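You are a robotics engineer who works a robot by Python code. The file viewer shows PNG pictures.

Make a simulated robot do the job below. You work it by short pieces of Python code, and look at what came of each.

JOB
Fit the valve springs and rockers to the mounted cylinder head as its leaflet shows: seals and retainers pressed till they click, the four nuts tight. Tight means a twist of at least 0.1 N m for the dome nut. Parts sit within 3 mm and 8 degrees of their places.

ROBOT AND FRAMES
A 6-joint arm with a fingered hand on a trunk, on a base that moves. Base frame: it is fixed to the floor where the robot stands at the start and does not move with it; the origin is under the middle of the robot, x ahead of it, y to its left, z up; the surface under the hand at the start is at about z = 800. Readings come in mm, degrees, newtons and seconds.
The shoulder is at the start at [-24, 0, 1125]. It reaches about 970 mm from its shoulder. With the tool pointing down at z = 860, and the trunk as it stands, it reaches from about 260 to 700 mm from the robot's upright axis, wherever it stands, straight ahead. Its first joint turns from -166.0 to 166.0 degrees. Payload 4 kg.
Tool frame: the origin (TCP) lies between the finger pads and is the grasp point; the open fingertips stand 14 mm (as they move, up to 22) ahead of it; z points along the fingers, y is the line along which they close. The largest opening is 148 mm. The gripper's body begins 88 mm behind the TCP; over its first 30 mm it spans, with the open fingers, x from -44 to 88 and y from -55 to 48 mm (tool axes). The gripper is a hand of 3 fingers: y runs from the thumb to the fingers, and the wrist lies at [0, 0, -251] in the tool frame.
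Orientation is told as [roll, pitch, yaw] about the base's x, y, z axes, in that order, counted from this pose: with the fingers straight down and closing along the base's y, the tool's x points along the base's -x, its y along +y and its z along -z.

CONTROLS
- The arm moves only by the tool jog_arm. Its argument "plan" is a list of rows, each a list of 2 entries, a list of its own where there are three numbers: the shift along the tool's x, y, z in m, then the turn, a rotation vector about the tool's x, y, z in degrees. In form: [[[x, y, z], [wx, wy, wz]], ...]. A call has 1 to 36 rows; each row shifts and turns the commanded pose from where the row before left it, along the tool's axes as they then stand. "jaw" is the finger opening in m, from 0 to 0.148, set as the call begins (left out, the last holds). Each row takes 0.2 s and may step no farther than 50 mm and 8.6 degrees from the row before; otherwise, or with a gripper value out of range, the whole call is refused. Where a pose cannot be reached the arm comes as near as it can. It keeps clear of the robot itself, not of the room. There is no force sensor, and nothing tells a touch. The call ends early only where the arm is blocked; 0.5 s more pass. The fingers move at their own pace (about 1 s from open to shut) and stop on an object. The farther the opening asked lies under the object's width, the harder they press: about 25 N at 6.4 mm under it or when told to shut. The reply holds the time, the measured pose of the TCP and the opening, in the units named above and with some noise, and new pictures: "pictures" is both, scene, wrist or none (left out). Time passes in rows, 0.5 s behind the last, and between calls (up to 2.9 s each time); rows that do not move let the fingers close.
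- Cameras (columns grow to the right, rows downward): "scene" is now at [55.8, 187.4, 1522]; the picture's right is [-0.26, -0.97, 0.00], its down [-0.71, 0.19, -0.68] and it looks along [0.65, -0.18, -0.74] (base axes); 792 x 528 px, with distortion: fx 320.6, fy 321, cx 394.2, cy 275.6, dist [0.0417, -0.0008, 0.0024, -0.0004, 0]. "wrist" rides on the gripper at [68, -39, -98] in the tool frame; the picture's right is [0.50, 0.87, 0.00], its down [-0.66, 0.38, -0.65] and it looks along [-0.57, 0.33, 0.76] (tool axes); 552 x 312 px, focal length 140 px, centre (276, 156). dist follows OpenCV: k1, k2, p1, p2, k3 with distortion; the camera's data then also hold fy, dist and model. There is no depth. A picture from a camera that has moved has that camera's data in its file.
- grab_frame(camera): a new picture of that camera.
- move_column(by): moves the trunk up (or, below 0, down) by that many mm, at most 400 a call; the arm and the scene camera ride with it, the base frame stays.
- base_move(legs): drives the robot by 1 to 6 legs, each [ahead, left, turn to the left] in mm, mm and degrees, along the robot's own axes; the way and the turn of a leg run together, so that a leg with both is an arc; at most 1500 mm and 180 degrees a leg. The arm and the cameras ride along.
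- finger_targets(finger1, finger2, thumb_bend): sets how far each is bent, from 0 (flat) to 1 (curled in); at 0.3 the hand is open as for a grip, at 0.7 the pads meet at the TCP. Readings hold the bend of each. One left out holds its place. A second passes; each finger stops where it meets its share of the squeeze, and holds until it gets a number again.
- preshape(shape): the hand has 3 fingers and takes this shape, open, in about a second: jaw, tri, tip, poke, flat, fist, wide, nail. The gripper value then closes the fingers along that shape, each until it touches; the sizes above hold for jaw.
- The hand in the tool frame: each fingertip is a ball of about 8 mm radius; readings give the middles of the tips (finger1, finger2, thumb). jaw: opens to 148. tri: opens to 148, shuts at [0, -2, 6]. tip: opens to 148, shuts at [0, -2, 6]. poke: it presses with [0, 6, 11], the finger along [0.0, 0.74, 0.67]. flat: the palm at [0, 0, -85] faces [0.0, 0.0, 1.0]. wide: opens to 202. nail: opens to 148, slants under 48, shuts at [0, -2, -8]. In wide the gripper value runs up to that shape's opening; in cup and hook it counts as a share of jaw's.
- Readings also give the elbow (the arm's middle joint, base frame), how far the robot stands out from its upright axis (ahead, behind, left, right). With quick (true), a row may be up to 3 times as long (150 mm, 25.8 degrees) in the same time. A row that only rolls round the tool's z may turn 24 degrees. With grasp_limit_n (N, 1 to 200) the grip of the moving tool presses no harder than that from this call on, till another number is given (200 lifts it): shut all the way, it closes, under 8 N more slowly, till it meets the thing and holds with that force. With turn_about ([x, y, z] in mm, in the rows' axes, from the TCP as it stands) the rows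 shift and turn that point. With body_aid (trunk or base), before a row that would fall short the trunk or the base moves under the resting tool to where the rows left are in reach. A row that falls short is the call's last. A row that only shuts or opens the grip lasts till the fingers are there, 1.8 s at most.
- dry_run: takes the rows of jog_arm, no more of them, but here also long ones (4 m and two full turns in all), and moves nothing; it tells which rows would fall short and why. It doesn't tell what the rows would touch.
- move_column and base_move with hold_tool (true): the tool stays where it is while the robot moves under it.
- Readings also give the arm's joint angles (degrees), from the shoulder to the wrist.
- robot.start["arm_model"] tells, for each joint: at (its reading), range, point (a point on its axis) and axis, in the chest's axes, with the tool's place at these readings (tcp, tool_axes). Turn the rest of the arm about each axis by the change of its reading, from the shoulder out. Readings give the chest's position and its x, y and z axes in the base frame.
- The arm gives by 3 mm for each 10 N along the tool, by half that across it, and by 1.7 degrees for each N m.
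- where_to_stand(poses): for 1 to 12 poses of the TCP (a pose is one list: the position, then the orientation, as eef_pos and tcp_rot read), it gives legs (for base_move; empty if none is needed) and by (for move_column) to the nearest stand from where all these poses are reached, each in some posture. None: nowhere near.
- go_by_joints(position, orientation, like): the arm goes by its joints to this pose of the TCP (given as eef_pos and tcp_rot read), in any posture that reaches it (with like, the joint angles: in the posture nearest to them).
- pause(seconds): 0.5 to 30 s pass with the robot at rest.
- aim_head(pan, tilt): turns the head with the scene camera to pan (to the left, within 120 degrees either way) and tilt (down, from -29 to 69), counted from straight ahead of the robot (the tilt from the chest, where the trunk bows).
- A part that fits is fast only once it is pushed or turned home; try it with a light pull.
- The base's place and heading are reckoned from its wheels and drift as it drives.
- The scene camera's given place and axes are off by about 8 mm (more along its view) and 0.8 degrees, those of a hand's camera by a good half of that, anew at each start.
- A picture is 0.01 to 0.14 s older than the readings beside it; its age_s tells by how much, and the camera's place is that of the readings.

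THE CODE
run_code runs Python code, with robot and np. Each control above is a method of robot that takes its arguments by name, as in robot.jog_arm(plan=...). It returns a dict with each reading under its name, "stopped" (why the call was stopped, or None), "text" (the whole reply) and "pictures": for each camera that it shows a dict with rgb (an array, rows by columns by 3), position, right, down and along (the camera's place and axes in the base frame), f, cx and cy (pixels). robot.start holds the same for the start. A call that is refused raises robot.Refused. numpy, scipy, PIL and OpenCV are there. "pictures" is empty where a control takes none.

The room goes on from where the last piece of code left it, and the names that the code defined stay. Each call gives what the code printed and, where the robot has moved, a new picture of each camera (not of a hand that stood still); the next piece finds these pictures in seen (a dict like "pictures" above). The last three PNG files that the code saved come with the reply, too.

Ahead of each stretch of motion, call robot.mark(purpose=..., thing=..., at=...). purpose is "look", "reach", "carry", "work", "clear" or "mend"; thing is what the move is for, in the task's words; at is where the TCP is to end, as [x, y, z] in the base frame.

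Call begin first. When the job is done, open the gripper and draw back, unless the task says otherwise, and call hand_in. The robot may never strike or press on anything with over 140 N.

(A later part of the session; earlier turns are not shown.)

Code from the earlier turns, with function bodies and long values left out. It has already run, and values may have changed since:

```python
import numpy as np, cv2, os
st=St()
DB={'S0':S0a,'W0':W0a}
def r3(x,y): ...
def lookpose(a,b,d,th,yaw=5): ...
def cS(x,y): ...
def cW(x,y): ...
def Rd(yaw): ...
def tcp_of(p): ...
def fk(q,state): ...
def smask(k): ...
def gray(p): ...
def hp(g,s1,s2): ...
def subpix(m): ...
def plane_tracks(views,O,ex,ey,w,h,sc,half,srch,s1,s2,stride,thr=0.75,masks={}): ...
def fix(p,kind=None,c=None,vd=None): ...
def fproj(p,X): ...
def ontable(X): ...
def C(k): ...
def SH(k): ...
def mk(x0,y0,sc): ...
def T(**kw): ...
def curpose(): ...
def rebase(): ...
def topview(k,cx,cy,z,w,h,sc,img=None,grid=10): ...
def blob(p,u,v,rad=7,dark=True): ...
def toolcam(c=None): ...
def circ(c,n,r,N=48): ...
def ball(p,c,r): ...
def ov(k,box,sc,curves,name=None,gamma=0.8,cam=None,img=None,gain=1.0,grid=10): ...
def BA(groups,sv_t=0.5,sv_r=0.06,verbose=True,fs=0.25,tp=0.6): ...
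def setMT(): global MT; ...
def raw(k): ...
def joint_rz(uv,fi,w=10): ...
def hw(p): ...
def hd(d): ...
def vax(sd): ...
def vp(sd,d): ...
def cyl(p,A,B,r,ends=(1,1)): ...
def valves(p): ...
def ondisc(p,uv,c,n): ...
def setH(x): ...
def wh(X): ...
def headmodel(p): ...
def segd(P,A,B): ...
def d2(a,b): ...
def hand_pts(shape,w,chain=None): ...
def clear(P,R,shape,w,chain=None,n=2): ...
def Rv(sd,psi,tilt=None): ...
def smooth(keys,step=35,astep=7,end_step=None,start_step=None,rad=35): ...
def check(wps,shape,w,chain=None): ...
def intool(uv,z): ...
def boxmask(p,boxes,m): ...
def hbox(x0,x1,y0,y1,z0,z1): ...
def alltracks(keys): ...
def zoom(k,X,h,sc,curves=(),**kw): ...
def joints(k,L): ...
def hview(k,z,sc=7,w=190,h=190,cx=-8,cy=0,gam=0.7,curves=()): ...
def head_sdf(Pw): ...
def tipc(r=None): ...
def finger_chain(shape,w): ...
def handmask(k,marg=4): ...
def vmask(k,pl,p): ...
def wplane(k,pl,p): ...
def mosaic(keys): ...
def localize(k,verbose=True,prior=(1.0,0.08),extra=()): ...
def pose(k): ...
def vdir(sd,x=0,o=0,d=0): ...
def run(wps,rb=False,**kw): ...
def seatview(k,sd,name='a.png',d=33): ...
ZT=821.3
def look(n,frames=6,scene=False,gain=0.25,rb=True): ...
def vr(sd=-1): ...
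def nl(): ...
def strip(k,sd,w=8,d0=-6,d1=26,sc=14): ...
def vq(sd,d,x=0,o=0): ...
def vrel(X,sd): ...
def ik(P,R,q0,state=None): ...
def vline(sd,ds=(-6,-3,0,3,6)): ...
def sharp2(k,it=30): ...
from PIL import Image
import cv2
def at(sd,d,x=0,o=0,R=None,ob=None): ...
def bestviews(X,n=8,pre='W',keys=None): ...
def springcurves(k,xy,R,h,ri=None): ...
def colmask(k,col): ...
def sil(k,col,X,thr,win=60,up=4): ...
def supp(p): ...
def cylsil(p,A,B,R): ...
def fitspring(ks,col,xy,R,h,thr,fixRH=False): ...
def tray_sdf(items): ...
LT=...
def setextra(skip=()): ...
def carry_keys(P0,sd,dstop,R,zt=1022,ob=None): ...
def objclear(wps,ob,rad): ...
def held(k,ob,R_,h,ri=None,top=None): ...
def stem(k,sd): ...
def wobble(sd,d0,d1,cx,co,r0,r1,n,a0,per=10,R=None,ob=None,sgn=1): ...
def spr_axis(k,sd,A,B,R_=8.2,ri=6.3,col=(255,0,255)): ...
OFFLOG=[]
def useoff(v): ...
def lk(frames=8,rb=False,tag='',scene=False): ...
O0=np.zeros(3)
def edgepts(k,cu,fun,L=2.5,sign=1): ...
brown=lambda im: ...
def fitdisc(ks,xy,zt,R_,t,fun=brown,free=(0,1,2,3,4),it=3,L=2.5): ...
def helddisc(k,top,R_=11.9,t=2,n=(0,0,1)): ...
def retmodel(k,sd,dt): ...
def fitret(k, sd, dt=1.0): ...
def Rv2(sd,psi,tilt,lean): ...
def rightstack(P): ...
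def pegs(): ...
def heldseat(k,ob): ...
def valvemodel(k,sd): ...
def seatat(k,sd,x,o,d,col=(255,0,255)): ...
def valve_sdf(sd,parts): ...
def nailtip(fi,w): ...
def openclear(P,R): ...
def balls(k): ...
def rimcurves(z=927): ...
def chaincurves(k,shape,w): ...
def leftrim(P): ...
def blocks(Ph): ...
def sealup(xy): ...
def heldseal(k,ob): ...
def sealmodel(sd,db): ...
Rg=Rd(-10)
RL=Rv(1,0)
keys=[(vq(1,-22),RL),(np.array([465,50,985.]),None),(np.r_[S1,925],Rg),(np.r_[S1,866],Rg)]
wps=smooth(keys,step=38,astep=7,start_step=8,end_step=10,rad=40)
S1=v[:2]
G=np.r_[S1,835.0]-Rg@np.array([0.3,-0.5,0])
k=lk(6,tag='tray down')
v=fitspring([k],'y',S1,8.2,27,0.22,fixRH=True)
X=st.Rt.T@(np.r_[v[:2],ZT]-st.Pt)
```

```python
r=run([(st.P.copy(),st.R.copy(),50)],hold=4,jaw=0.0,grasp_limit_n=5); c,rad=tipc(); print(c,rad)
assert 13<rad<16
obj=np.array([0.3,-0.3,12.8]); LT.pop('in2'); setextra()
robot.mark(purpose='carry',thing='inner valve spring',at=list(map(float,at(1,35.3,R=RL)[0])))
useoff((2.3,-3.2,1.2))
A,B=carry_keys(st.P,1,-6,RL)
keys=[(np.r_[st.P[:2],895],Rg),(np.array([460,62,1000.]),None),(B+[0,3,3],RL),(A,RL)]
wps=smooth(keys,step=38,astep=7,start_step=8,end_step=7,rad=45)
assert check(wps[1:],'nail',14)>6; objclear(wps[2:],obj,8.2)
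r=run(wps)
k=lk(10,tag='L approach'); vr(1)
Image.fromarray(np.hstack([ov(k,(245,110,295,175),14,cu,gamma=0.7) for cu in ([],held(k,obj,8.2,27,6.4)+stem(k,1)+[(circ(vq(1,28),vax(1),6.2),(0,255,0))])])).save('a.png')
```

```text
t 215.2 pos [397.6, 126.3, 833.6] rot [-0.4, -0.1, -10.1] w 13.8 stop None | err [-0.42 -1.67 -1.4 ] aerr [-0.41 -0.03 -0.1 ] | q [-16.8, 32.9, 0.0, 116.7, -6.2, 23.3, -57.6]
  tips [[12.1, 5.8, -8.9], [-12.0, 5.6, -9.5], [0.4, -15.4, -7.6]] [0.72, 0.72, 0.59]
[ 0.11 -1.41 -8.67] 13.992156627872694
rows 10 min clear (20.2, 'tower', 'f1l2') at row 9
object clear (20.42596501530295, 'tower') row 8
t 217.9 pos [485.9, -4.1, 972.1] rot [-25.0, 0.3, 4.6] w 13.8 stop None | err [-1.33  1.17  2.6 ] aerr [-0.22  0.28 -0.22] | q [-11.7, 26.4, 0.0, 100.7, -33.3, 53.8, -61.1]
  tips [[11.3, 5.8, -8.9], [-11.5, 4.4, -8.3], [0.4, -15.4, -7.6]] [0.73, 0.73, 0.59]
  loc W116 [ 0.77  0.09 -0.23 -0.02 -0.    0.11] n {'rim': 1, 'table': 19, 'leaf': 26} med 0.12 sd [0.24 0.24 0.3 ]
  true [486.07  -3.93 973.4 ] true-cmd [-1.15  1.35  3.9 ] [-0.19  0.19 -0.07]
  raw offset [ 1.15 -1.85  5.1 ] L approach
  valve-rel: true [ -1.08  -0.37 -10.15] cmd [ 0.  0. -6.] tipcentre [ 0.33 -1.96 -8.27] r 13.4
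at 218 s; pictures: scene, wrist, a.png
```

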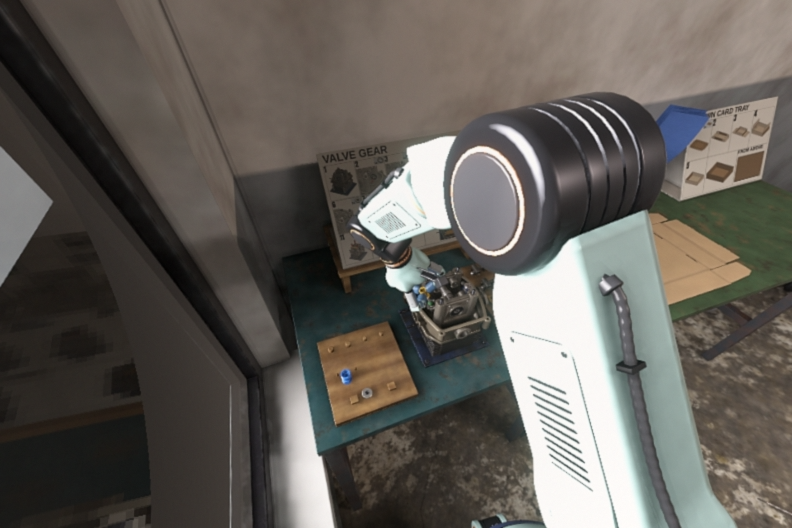

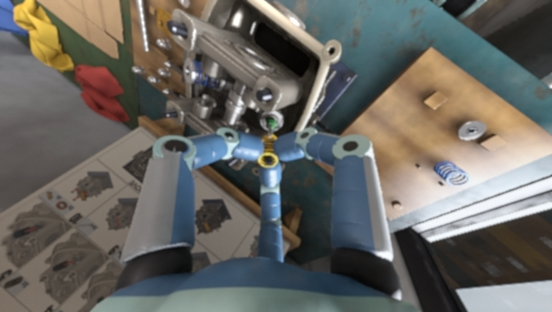

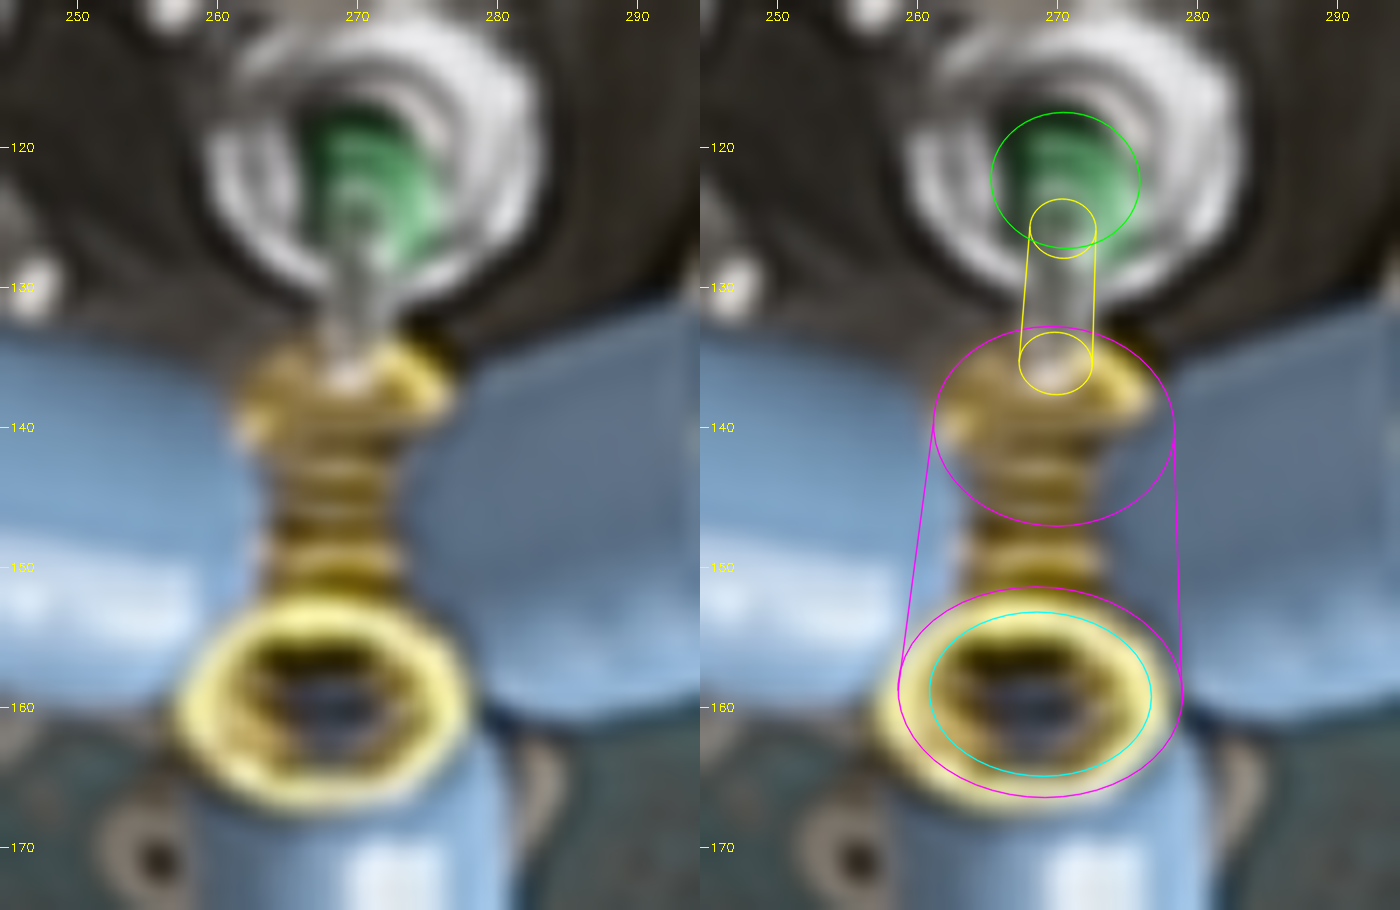

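```python
obj=np.array([-0.45,-1.0,12.2]); useoff(OFFLOG[-1][3]+np.array([0.4,-0.6,-0.8]))
r=run([at(1,d,0,0,RL) for d in (-5,2,9,15,19)])
k=lk(8,tag='L near'); vr(1)
Image.fromarray(np.hstack([ov(k,(245,110,295,175),14,cu,gamma=0.7) for cu in ([],held(k,obj,8.2,27,6.4)+stem(k,1)+[(circ(vq(1,28),vax(1),6.2),(0,255,0))])])).save('a.png')
```

```text
t 219.4 pos [489.1, -16.3, 943.6] rot [-25.0, 0.3, 4.6] w 13.8 stop None | err [ 1.77 -0.9  -2.36] aerr [-0.22  0.28 -0.22] | q [-10.3, 29.2, 0.0, 101.5, -35.0, 50.2, -59.8]
  tips [[11.3, 5.8, -8.9], [-11.5, 4.4, -8.3], [0.4, -15.4, -7.6]] [0.73, 0.73, 0.59]
  loc W117 [ 0.43 -0.42  0.59 -0.07 -0.03  0.05] n {'rim': 1, 'table': 9, 'leaf': 22} med 0.13 sd [0.22 0.23 0.37]
  true [487.8  -15.56 944.17] true-cmd [ 0.47 -0.16 -1.8 ] [-0.17  0.15 -0.04]
  raw offset [ 2.02 -2.61  2.51] L near
  valve-rel: true [ 0.42  0.54 20.71] cmd [-0.  0. 19.] tipcentre [ 0.33 -1.96 -8.27] r 13.4
at 219 s; pictures: scene, wrist, a.png
```

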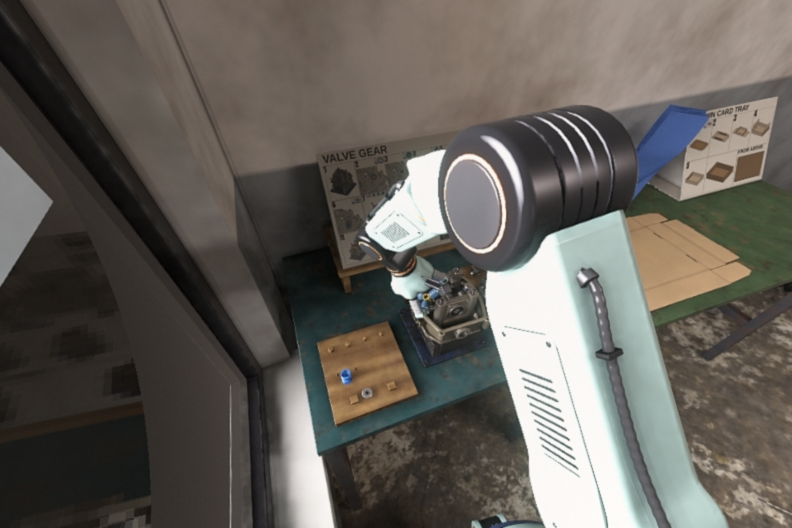

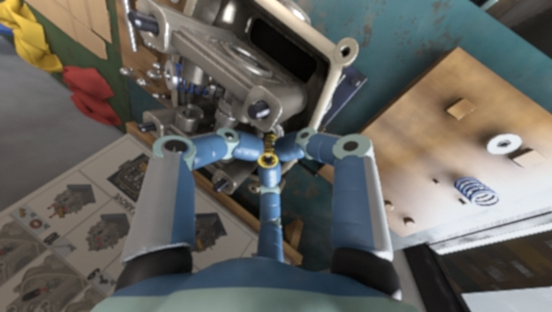

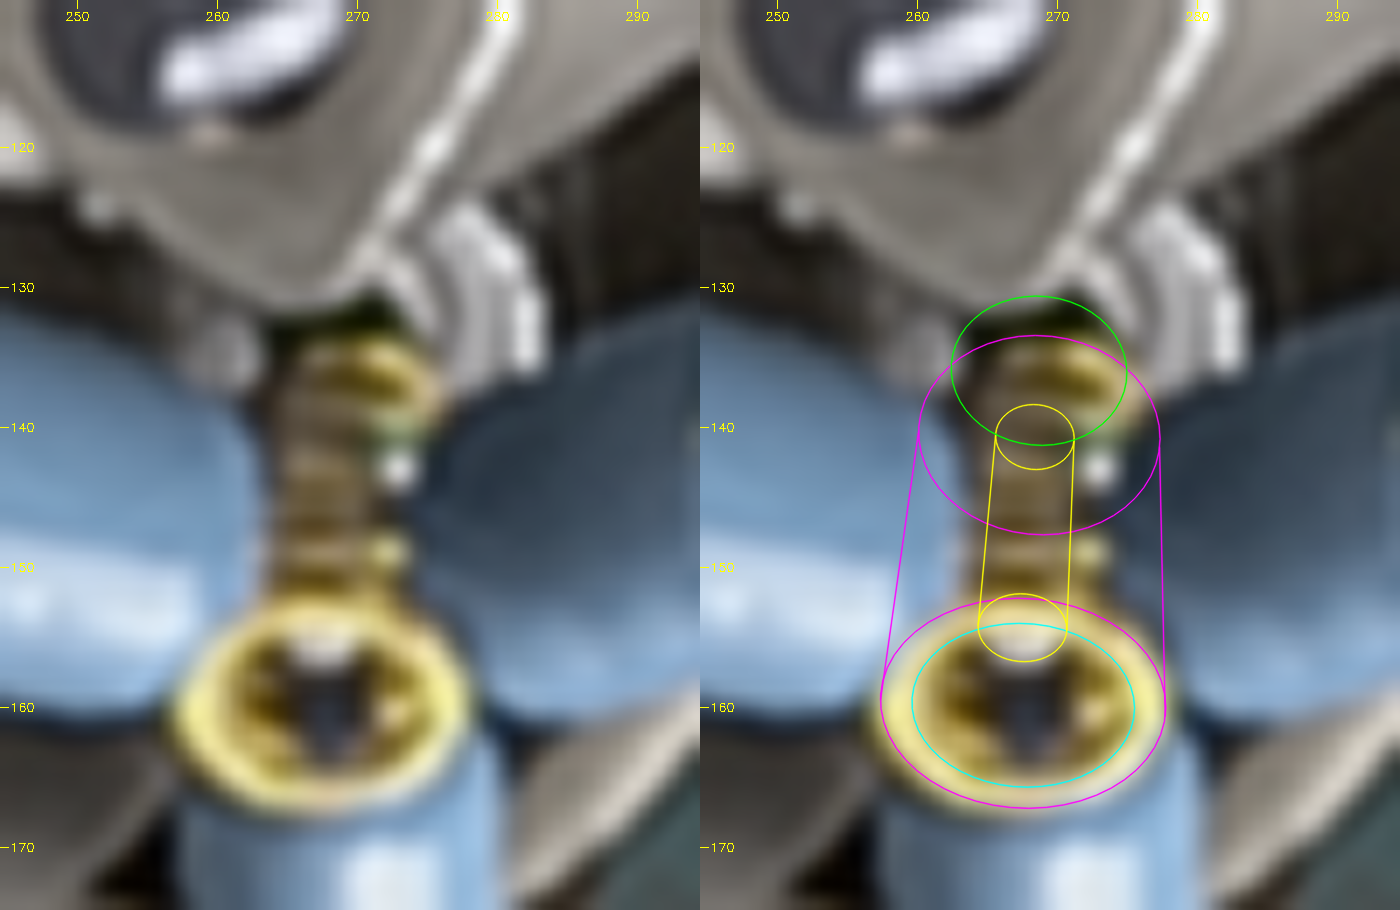

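```python
useoff(OFFLOG[-1][3])
r=run([at(1,d,0.3,-0.1,RL) for d in (23,25,27,29,31)])
k=lk(8,tag='L down'); vr(1)
Image.fromarray(np.hstack([ov(k,(245,120,295,180),14,cu,gamma=0.7) for cu in ([],held(k,obj,8.2,27,6.4)+stem(k,1))])).save('a.png')
```

```text
t 220.8 pos [489.2, -20.9, 935.1] rot [-25.0, 0.3, 4.6] w 14.3 stop None | err [ 1.14 -0.41 -0.01] aerr [-0.22  0.28 -0.22] | q [-9.8, 30.1, 0.0, 101.8, -35.7, 49.2, -59.3]
  tips [[11.9, 5.4, -9.0], [-12.3, 6.4, -9.3], [0.4, -15.4, -7.6]] [0.72, 0.72, 0.59]
  loc W118 [ 0.08 -0.06 -0.12 -0.01  0.02  0.05] n {'rim': 1, 'table': 6, 'leaf': 20} med 0.16 sd [0.23 0.24 0.38]
  true [488.08 -19.96 935.46] true-cmd [0.02 0.53 0.35] [-0.24  0.14 -0.04]
  raw offset [ 2.03 -2.09  2.86] L down
  valve-rel: true [ 0.33  0.18 30.46] cmd [ 0.3 -0.1 31. ] tipcentre [-0.5  -1.32 -8.63] r 14.1
at 221 s; pictures: scene, wrist, a.png
```

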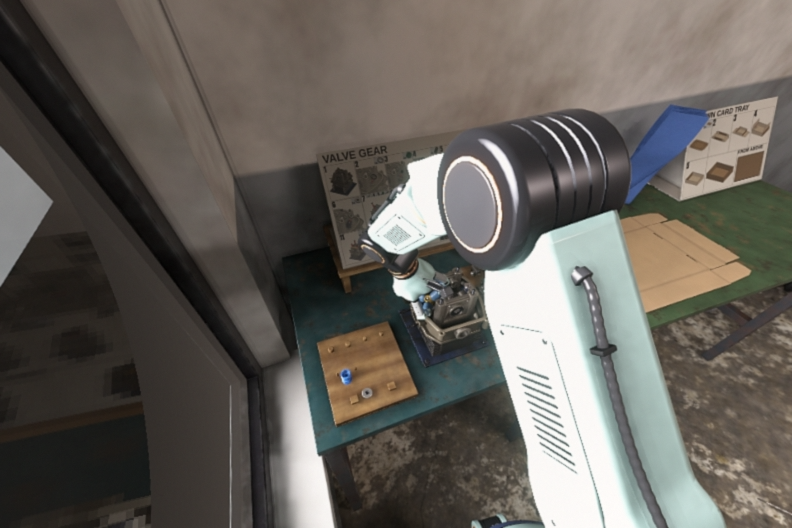

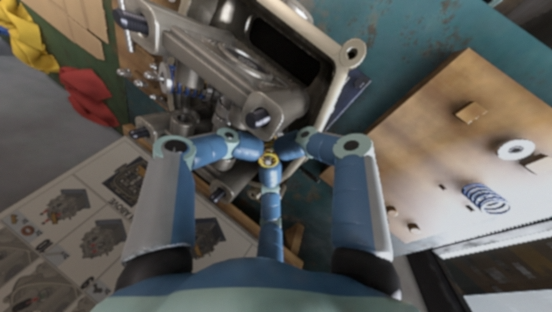

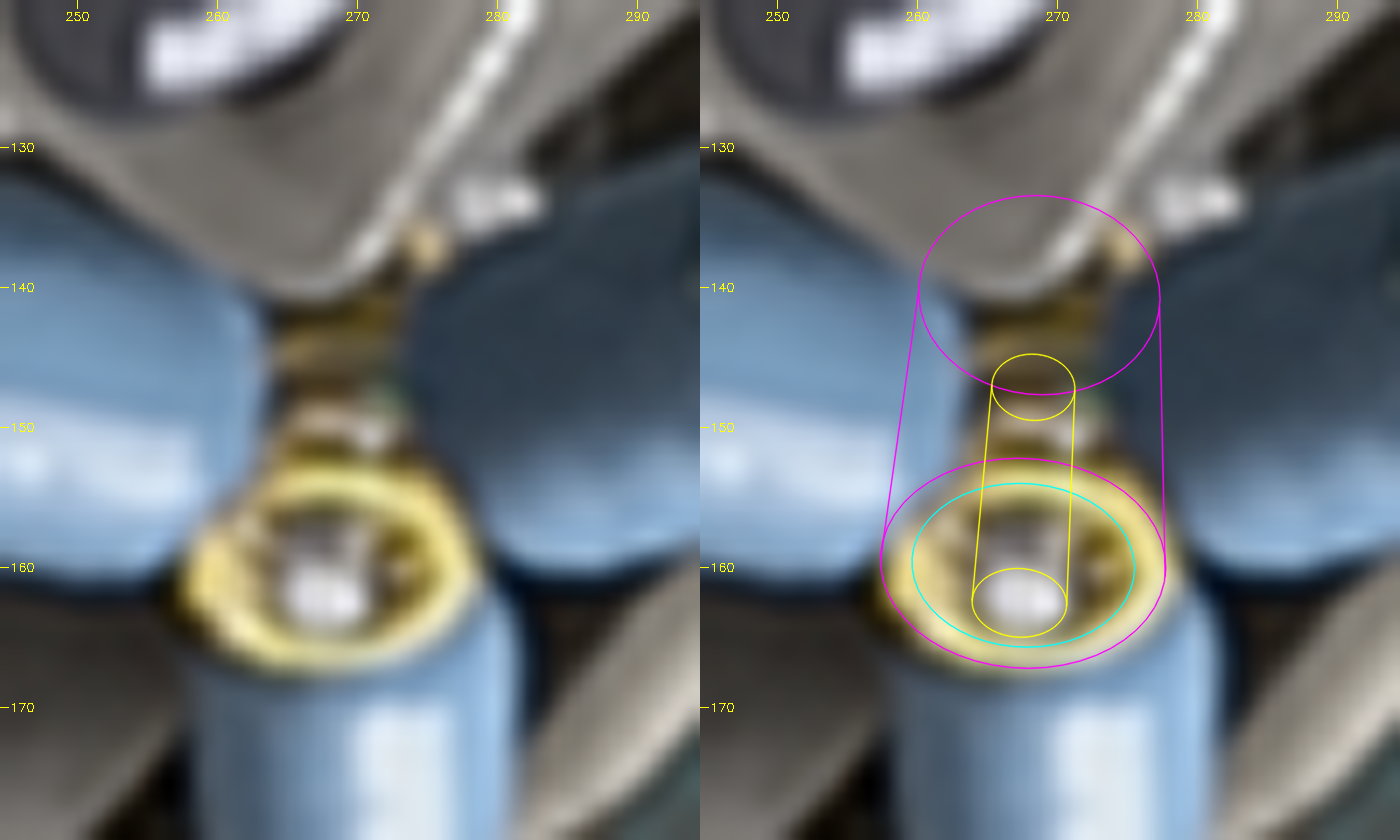

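```python
r=run([at(1,d,0.2,-0.3,RL) for d in (33,35,36.5,37.8)])
k=lk(8,tag='L down'); vr(1)
Image.fromarray(np.hstack([ov(k,(245,125,295,185),14,cu,gamma=0.7) for cu in ([],spr_axis(k,1,(0,0,35.3),(0,0,8.3))+stem(k,1))])).save('a.png')
```

```text
t 221.8 pos [489.8, -23.4, 930.5] rot [-25.0, 0.2, 4.6] w 15.1 stop None | err [1.59 0.12 1.48] aerr [-0.21  0.18 -0.22] | q [-9.4, 30.5, 0.0, 102.0, -36.1, 48.3, -59.0]
  tips [[11.9, 5.4, -9.0], [-12.1, 5.3, -8.5], [-0.1, -14.7, -10.5]] [0.73, 0.73, 0.59]
  loc W119 [ 0.05 -0.19 -0.43 -0.02  0.02  0.02] n {'rim': 1, 'table': 5, 'leaf': 18} med 0.17 sd [0.28 0.3  0.38]
  true [487.71 -22.65 930.89] true-cmd [-0.51  0.87  1.87] [-0.2   0.1   0.01]
  raw offset [ 1.51 -1.75  4.37] L down
  valve-rel: true [-0.26 -0.3  35.72] cmd [ 0.2 -0.3 37.8] tipcentre [-0.07 -1.08 -9.33] r 13.6
at 222 s; pictures: scene, wrist, a.png
```

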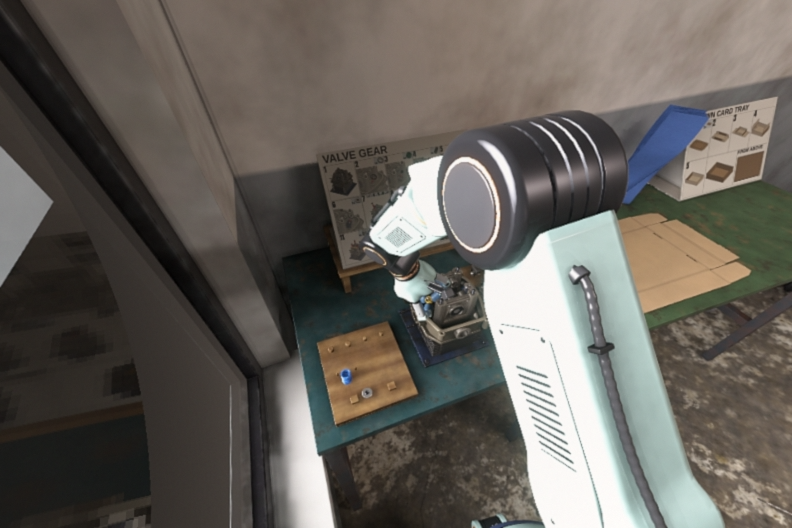

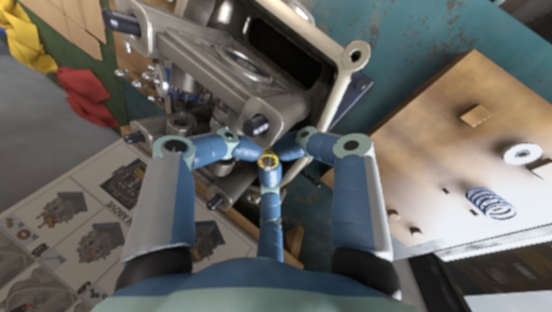

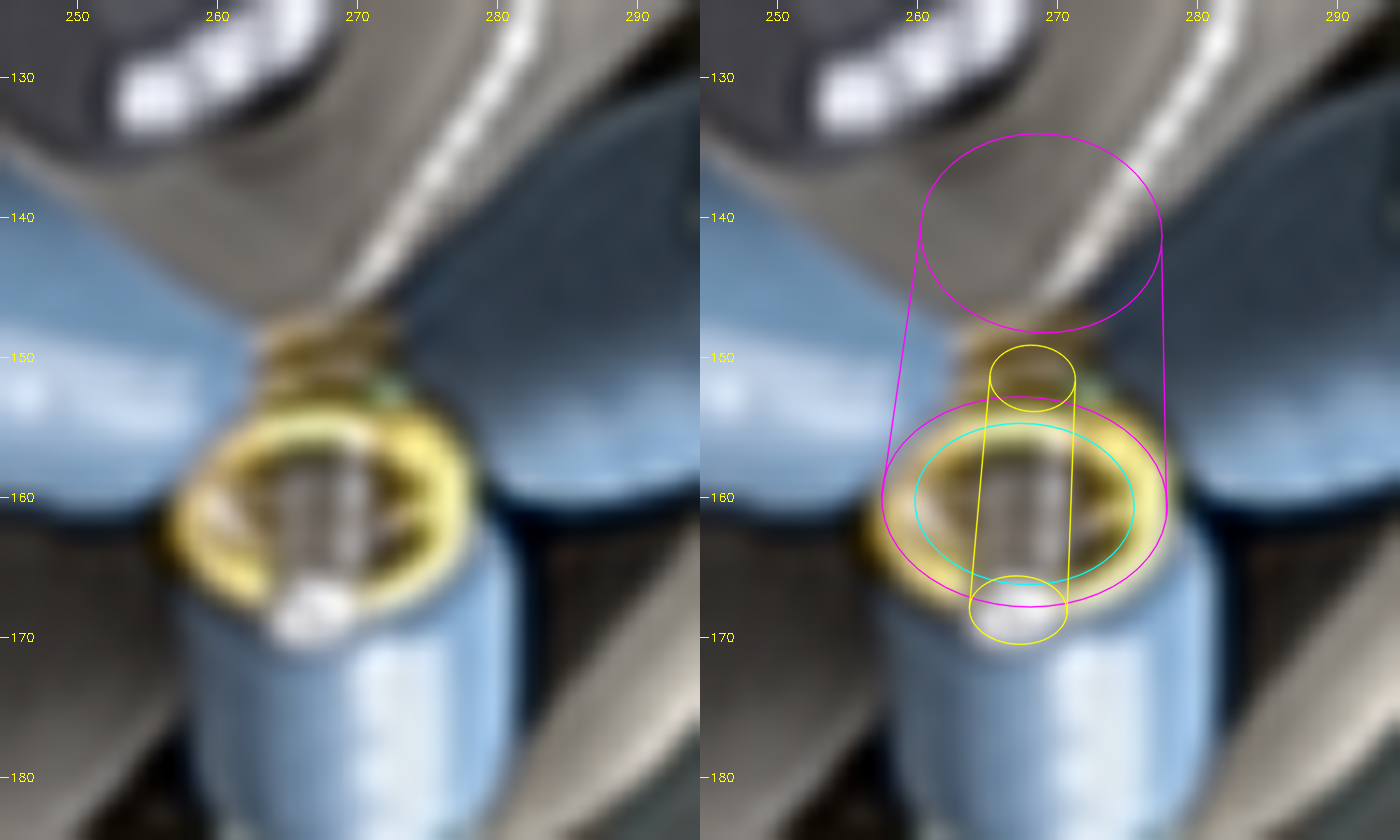

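```python
robot.mark(purpose='clear',thing='inner valve spring',at=list(map(float,vq(1,-14))))
r=run([at(1,36.5,0.2,-0.3,RL),at(1,34,0.2,-0.3,RL)]+[at(1,d,0,0,RL,O0) for d in (16,7,-3,-14)],jaw=0.022,grasp_limit_n=200)
k=lk(8,tag='L retreat'); k0=k
S2=np.array(LT['out2'][:2]); setextra(('out2',)); Rg=Rd(-15); print(clear(np.r_[S2,837],Rg,'nail',34,n=2))
useoff((2.6,-2.8,1.2))
keys=[(vq(1,-32),RL),(np.array([455,90,980.]),None),(np.r_[S2,925],Rg),(np.r_[S2,869],Rg)]
wps=smooth(keys,step=38,astep=7,start_step=12,end_step=10,rad=40)
assert check(wps,'nail',33)>6
robot.mark(purpose='reach',thing='outer valve spring',at=[float(S2[0]),float(S2[1]),838.])
r=run(wps,jaw=0.033)
k=lk(6,tag='tray approach'); v=fitspring([k],'b',S2,11.4,30.6,0.2,fixRH=True)
Image.fromarray(np.hstack([zoom(k0,vq(1,20),24,12,spr_axis(k0,1,(0,0,35.3),(0,0,8.3)),gamma=0.8)]+[zoom(k,np.r_[S2,840],32,9,cu,gamma=0.8) for cu in ([],springcurves(k,v[:2],11.5,30.6))])).save('a.png')
```

```text
t 223.4 pos [486.9, -7.3, 965.8] rot [-25.0, 0.2, 4.6] w 21.4 stop None | err [-0.22  0.28  0.54] aerr [-0.21  0.18 -0.22] | q [-11.3, 27.0, 0.0, 100.9, -33.7, 52.9, -60.9]
  tips [[16.3, 9.1, -8.1], [-16.4, 8.5, -8.1], [0.4, -18.3, -8.3]] [0.7, 0.7, 0.57]
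  loc W120 [ 0.83 -0.76 -0.45 -0.08  0.02  0.04] n {'rim': 1, 'table': 26, 'leaf': 23} med 0.13 sd [0.21 0.24 0.29]
  true [486.49  -7.14 966.58] true-cmd [-0.63  0.44  1.31] [-0.2   0.1  -0.01]
  raw offset [ 1.38 -2.18  3.82] L retreat
[(10.7, 'parts', 'f1l2'), (26.7, 'blocks', 'f0l2')]
rows 10 min clear (25.9, 'tower', 'f1l2') at row 0
t 225.8 pos [408.0, 203.8, 866.4] rot [-0.4, -0.2, -15.0] w 32.1 stop None | err [ 1.3  0.  -2.6] aerr [-0.44 -0.09 -0.  ] | q [-25.6, 32.3, 0.0, 109.5, -6.9, 31.7, -43.7]
  tips [[20.9, 11.8, -8.9], [-20.9, 11.6, -8.3], [0.5, -23.5, -8.1]] [0.66, 0.66, 0.54]
  loc W121 [-0.32  0.47  0.09 -0.02 -0.    0.02] n {'table': 8, 'leaf': 1} med 0.13 sd [0.55 0.44 0.54]
  true [406.2  205.11 867.01] true-cmd [-0.5   1.31 -1.99] [-0.49  0.03  0.05]
  raw offset [ 2.1  -1.49 -0.79] tray approach
[406.22 204.41  11.4   30.6   -0.63] res [0.16]
at 226 s; pictures: scene, wrist, a.png
```

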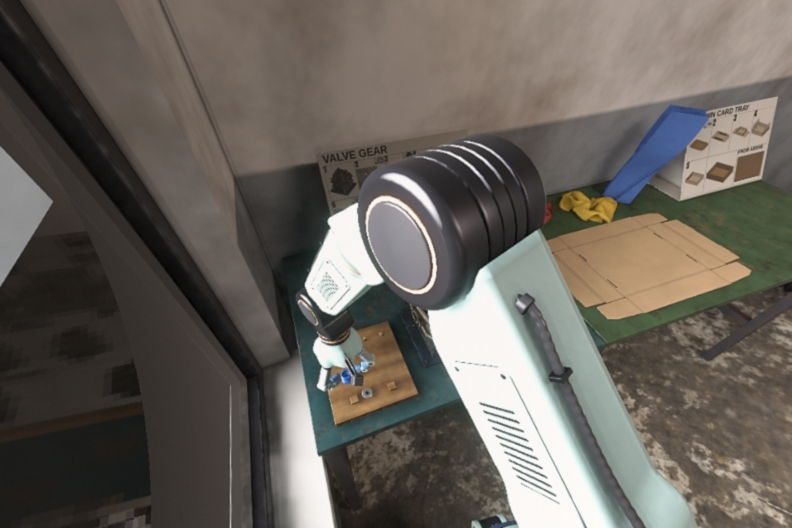

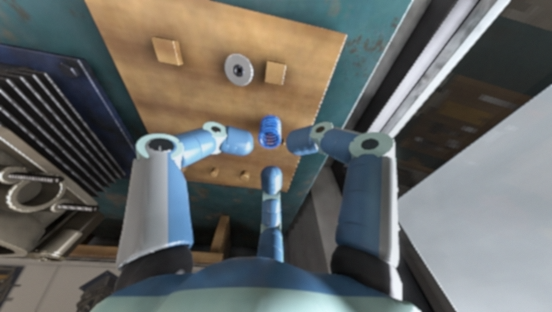

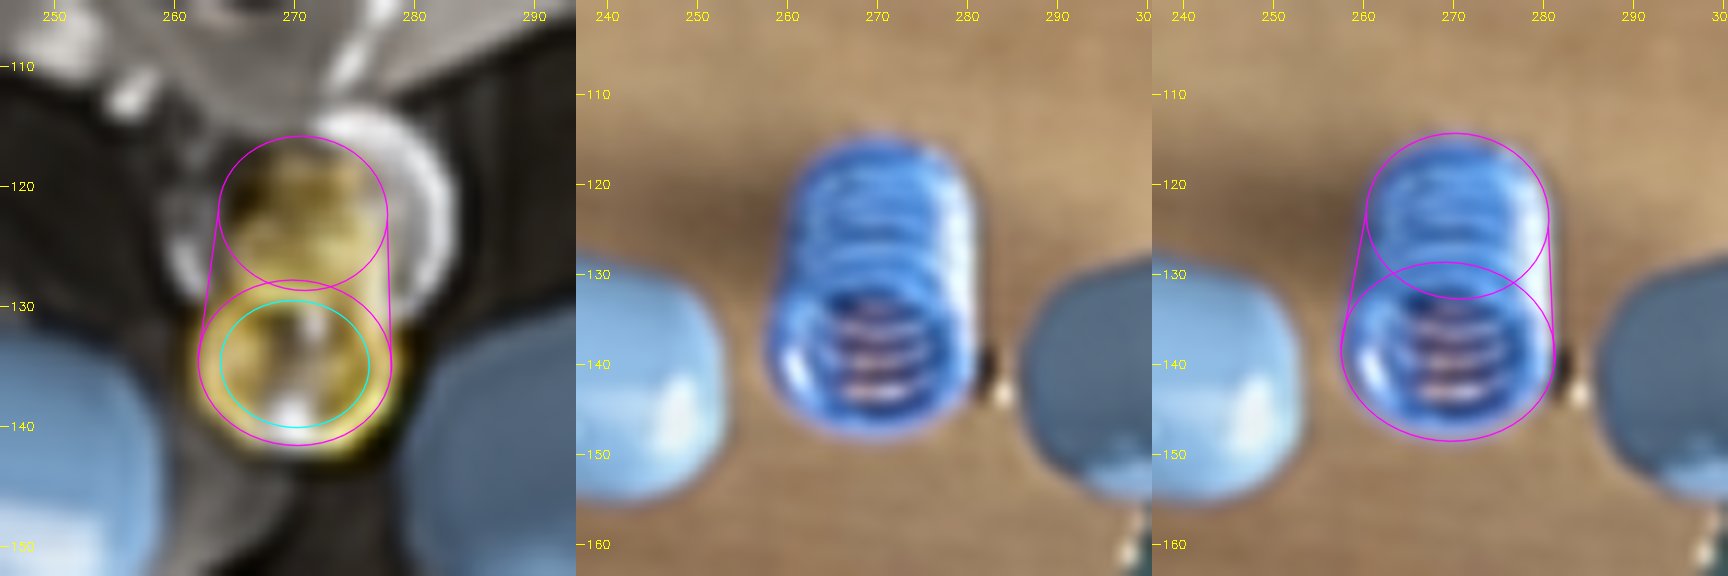

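```python
S2=v[:2]; useoff((1.4,-2.1,0.0))
G=np.r_[S2,837.8]-Rg@np.array([0.2,-0.4,0])
r=run([(np.r_[G[:2],z],Rg,50) for z in (859,849,842,G[2])])
r=run([(st.P.copy(),st.R.copy(),50)],hold=4,jaw=0.0,grasp_limit_n=5); c,rad=tipc(); print(c,rad)
assert 16<rad<19.5
obj=np.array([0.1,-0.3,15.8]); LT.pop('out2'); setextra()
robot.mark(purpose='carry',thing='outer valve spring',at=list(map(float,at(1,35.3,R=RL)[0])))
useoff((1.9,-2.5,2.8))
A,B=carry_keys(st.P,1,0,RL)
keys=[(np.r_[st.P[:2],895],Rg),(np.array([462,70,998.]),None),(B+[0,3,3],RL),(A,RL)]
wps=smooth(keys,step=38,astep=7,start_step=8,end_step=7,rad=45)
assert check(wps[1:],'nail',20)>6; objclear(wps[2:],obj,11.5)
r=run(wps)
k=lk(10,tag='L approach'); vr(1)
Image.fromarray(np.hstack([ov(k,(245,110,295,175),14,cu,gamma=0.7) for cu in ([],held(k,obj,11.5,30.6,8.8)+spr_axis(k,1,(0,0.4,35.3),(0.2,0.6,8.3),col=(255,255,0)))])).save('a.png')
```

```text
t 226.9 pos [406.2, 203.2, 837.6] rot [-0.3, -0.1, -15.1] w 32.1 stop None | err [-0.32 -1.54 -0.2 ] aerr [-0.32 -0.02 -0.1 ] | q [-25.4, 35.7, 0.0, 109.4, -7.5, 28.4, -43.2]
  tips [[20.9, 11.8, -8.9], [-20.9, 11.6, -8.3], [0.5, -23.5, -8.1]] [0.66, 0.66, 0.54]
t 228.6 pos [406.2, 203.1, 838.0] rot [-0.3, -0.1, -15.1] w 18.8 stop None | err [-0.32 -1.64  0.2 ] aerr [-0.32 -0.02 -0.1 ] | q [-25.4, 35.7, 0.0, 109.4, -7.5, 28.4, -43.2]
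  tips [[14.3, 7.9, -7.7], [-14.5, 9.7, -8.0], [0.3, -17.4, -7.4]] [0.71, 0.71, 0.58]
[-0.67 -0.34 -7.7 ] 17.0885561234869
rows 11 min clear (19.0, 'tower', 'f1l2') at row 10
object clear (14.141086638341298, 'cradle') row 9
t 231.5 pos [487.3, -8.8, 965.8] rot [-24.8, -0.1, 4.7] w 19.3 stop None | err [ 0.17 -2.26 -0.97] aerr [ 0.01 -0.1  -0.12] | q [-11.0, 27.0, 0.0, 101.0, -33.6, 52.6, -61.1]
  tips [[14.3, 7.9, -7.7], [-15.5, 7.6, -7.9], [-0.4, -18.4, -9.4]] [0.71, 0.7, 0.58]
  loc W122 [ 0.48  0.35 -0.16 -0.04  0.01  0.04] n {'rim': 1, 'table': 23, 'leaf': 22} med 0.13 sd [0.23 0.25 0.29]
  true [487.26  -9.62 966.18] true-cmd [ 0.12 -3.08 -0.6 ] [ 0.02  0.09 -0.09]
  raw offset [ 2.02 -5.58  2.2 ] L approach
  valve-rel: true [-0.17 -2.54  1.83] cmd [ 0.  0. -0.] tipcentre [-0.51 -1.08 -8.33] r 17.3
at 231 s; pictures: scene, wrist, a.png
```

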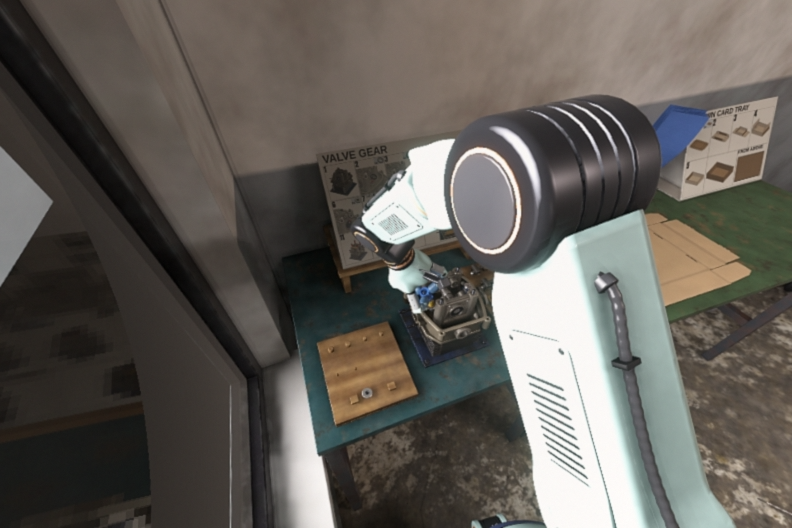

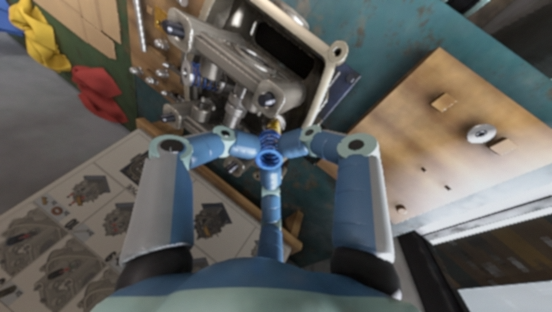

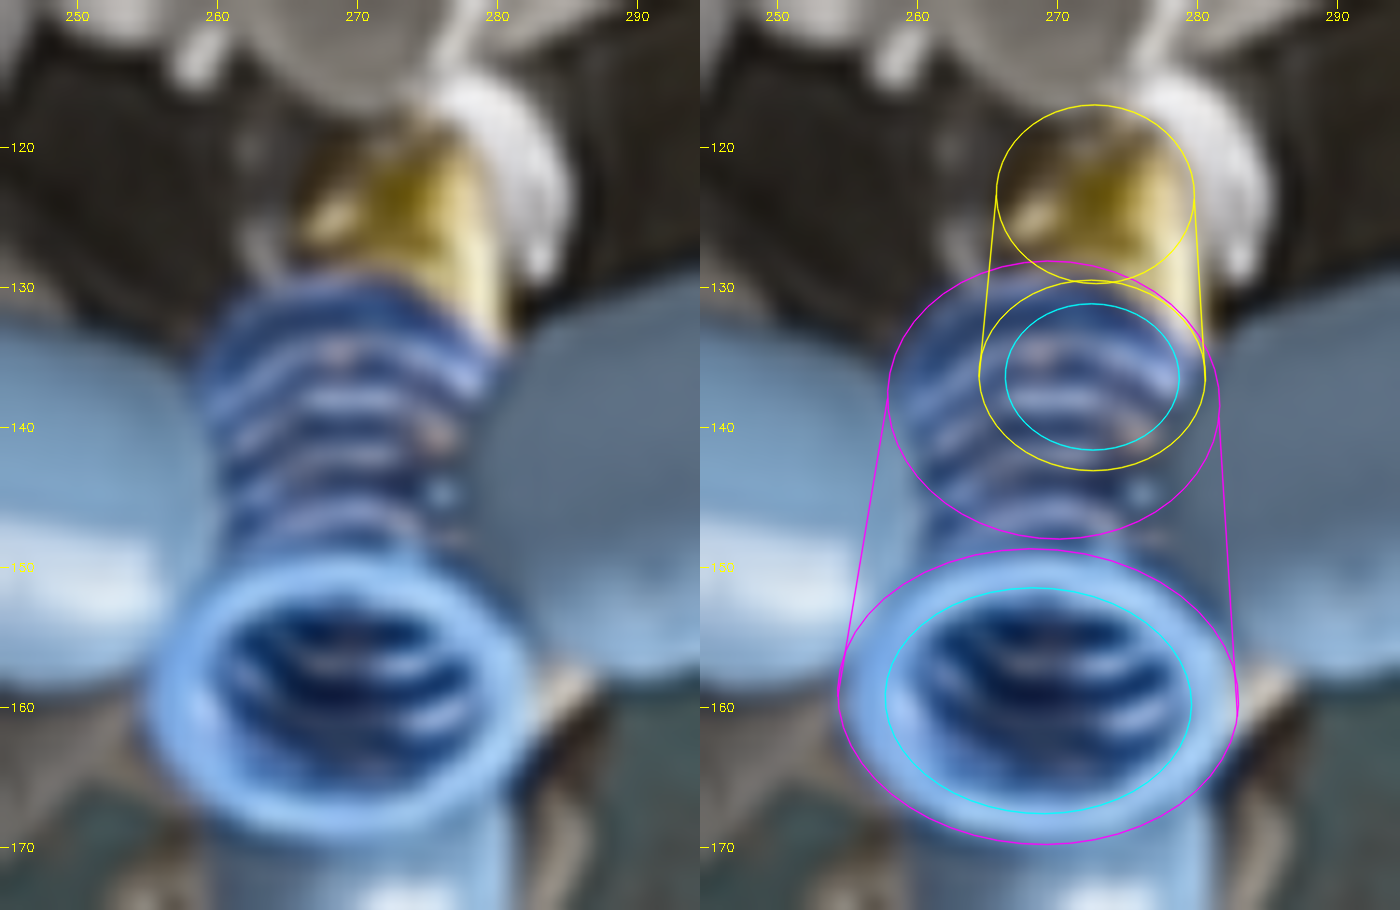

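```python
useoff(OFFLOG[-1][3]); obj=np.array([0.0,-0.4,15.8])
r=run([at(1,3.5,0.1,-0.8,RL),at(1,6,0.2,0.0,RL)])
k=lk(8,tag='L near'); vr(1)
Image.fromarray(np.hstack([ov(k,(245,110,295,175),14,cu,gamma=0.7) for cu in ([],held(k,obj,11.5,30.6,8.8)+spr_axis(k,1,(0,0.4,35.3),(0.2,0.6,8.3),col=(255,255,0)))])).save('a.png')
```

```text
t 232.2 pos [487.9, -6.8, 960.4] rot [-24.8, -0.1, 4.7] w 19.4 stop None | err [ 0.46  2.15 -0.88] aerr [ 0.01 -0.1  -0.12] | q [-11.2, 27.6, 0.0, 101.0, -33.9, 52.1, -60.4]
  tips [[14.3, 7.9, -7.7], [-15.5, 7.6, -7.9], [-0.4, -18.4, -9.4]] [0.71, 0.7, 0.58]
  loc W123 [-1.1   0.58  0.9   0.01  0.01  0.02] n {'rim': 1, 'table': 20, 'leaf': 22} med 0.15 sd [0.23 0.27 0.35]
  true [487.44  -6.87 960.94] true-cmd [ 0.01  2.08 -0.35] [-0.   -0.   -0.04]
  raw offset [ 2.03 -3.5   1.86] L near
  valve-rel: true [0.38 2.02 5.45] cmd [ 0.2 -0.   6. ] tipcentre [-0.51 -1.08 -8.33] r 17.3
at 232 s; pictures: scene, wrist, a.png
```

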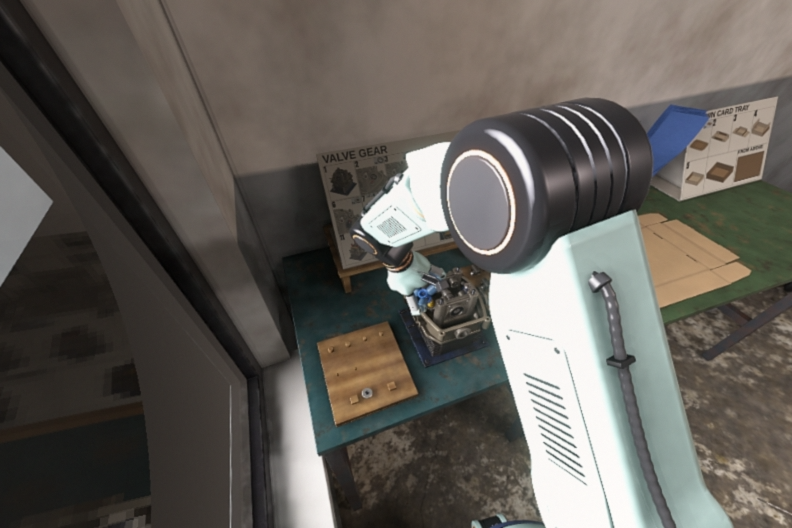

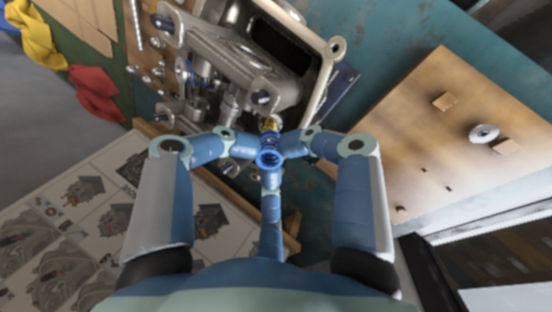

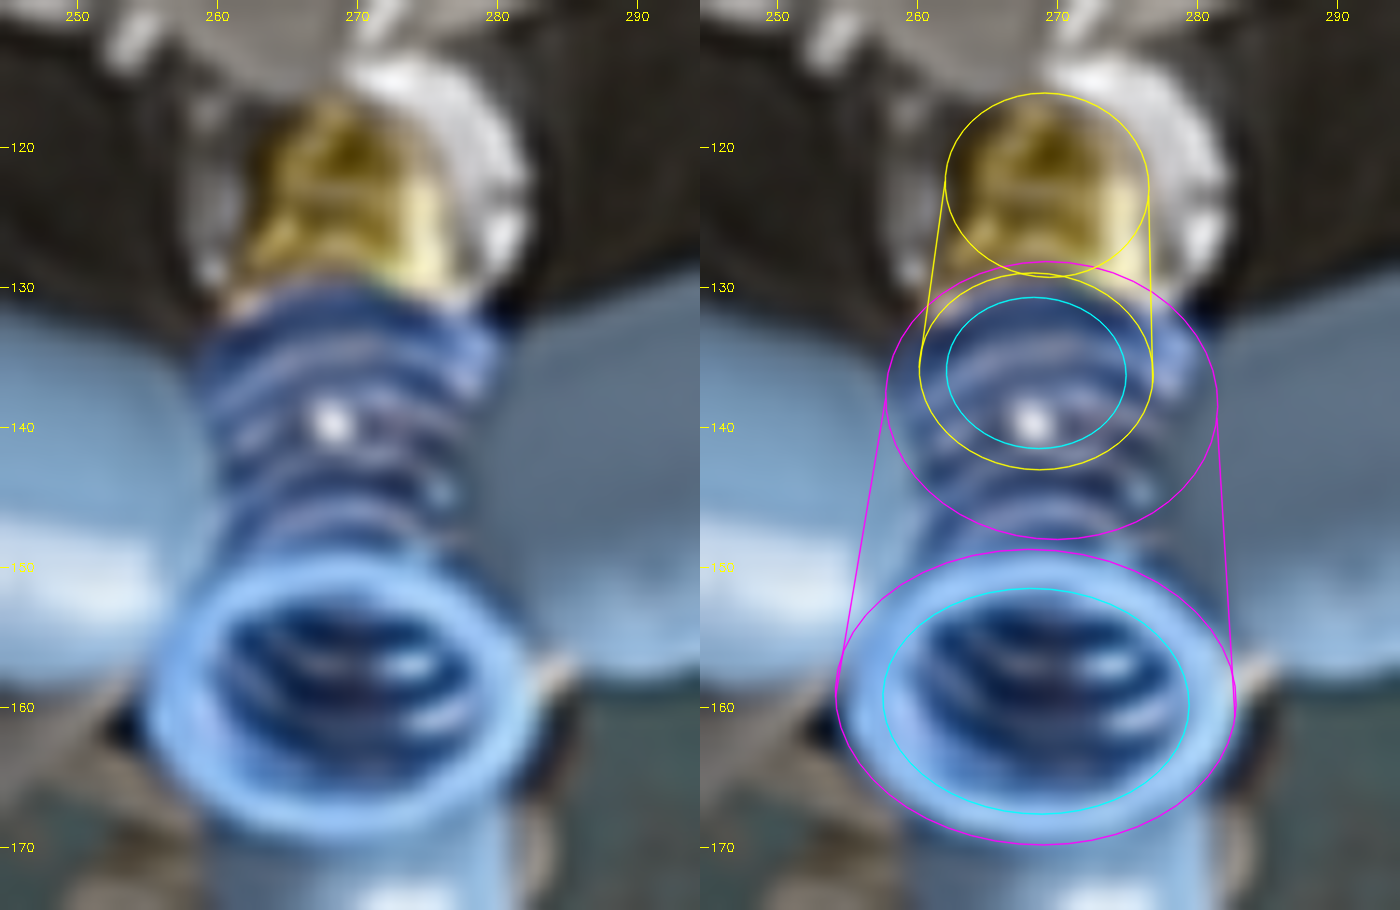

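```python
import inspect
Image.fromarray(cv2.resize(DB['W123']['rgb'].astype(np.uint8),None,fx=2.5,fy=2.5,interpolation=cv2.INTER_CUBIC)).save('a.png')
```

```text
at 232 s; pictures: a.png
```

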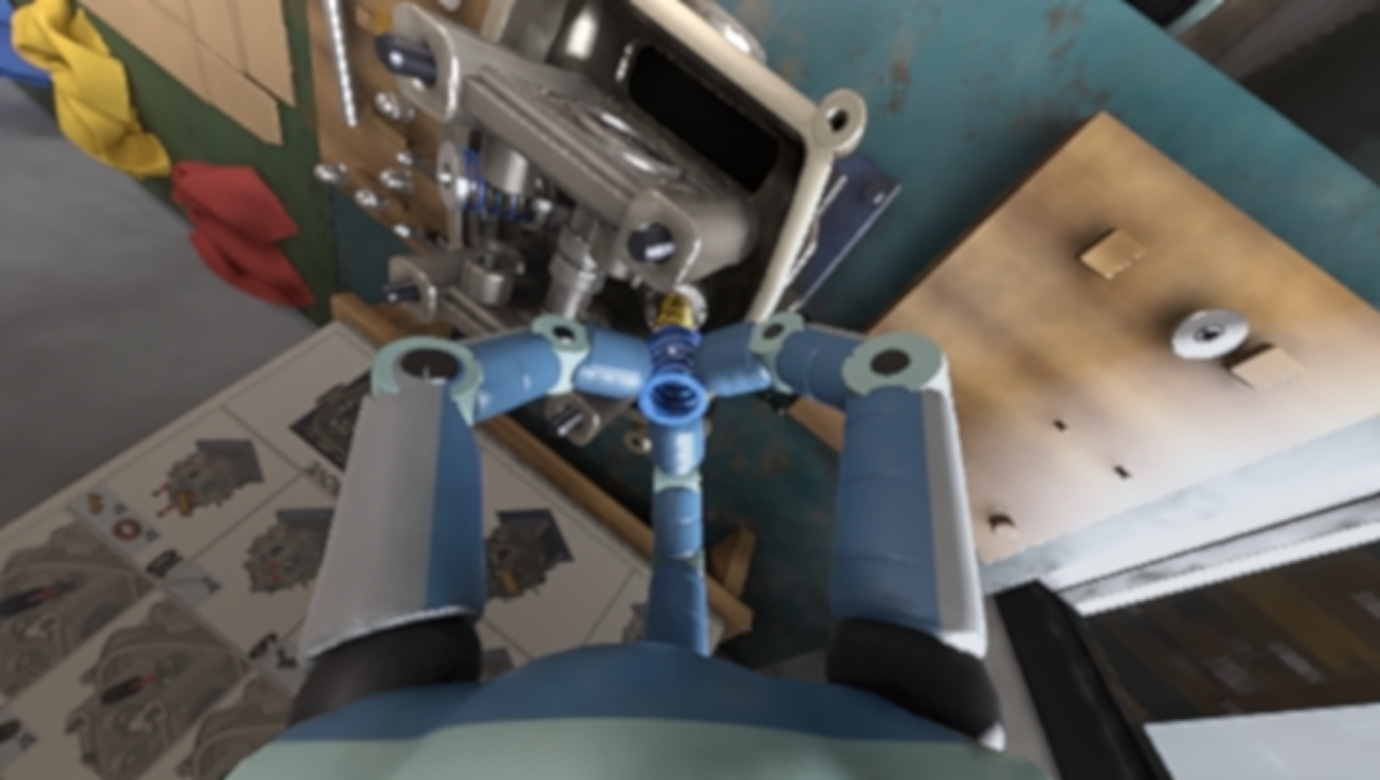

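```python
robot.mark(purpose='carry',thing='outer valve spring',at=[float(v) for v in at(1,37.5,0,0,RL)[0]])
useoff(OFFLOG[-1][3])
wps=[at(1,6.3,0.2,0.4,RL),at(1,9,0.2,0.4,RL),at(1,13,0.2,0.4,RL),at(1,18,0.2,0.3,RL)]
check(wps,'nail',12)
r=run(wps)
k=lk(tag='L outer in')
P,R=pose(k); print(vrel(P+R@obj,1))
a=zoom(k,P+R@[0,0,5],35,12,held(k,obj,10.0,30.6,8)); b=zoom(k,P+R@[0,0,5],35,12,[])
Image.fromarray(np.hstack([a,b])).save('a.png')
```

```text
rows 4 min clear (11.3, 'cradle', 'f2l2') at row 3
t 233.5 pos [487.1, -12.3, 951.8] rot [-24.8, -0.1, 4.7] w 19.8 stop None | err [-0.74  1.4   1.54] aerr [ 0.01 -0.1  -0.12] | q [-10.6, 28.3, 0.0, 101.5, -34.5, 50.9, -60.2]
  tips [[14.2, 6.0, -8.5], [-16.1, 7.8, -7.6], [-0.3, -17.5, -9.0]] [0.72, 0.7, 0.58]
  loc W124 [-0.91  0.77  1.13 -0.01 -0.02  0.03] n {'rim': 1, 'table': 15, 'leaf': 20} med 0.15 sd [0.23 0.26 0.35]
  true [486.86 -12.57 952.03] true-cmd [-0.98  1.12  1.76] [-0.05  0.04 -0.04]
  raw offset [ 1.05 -2.38  3.62] L outer in
[-0.7   0.64 15.89]
at 234 s; pictures: scene, wrist, a.png
```

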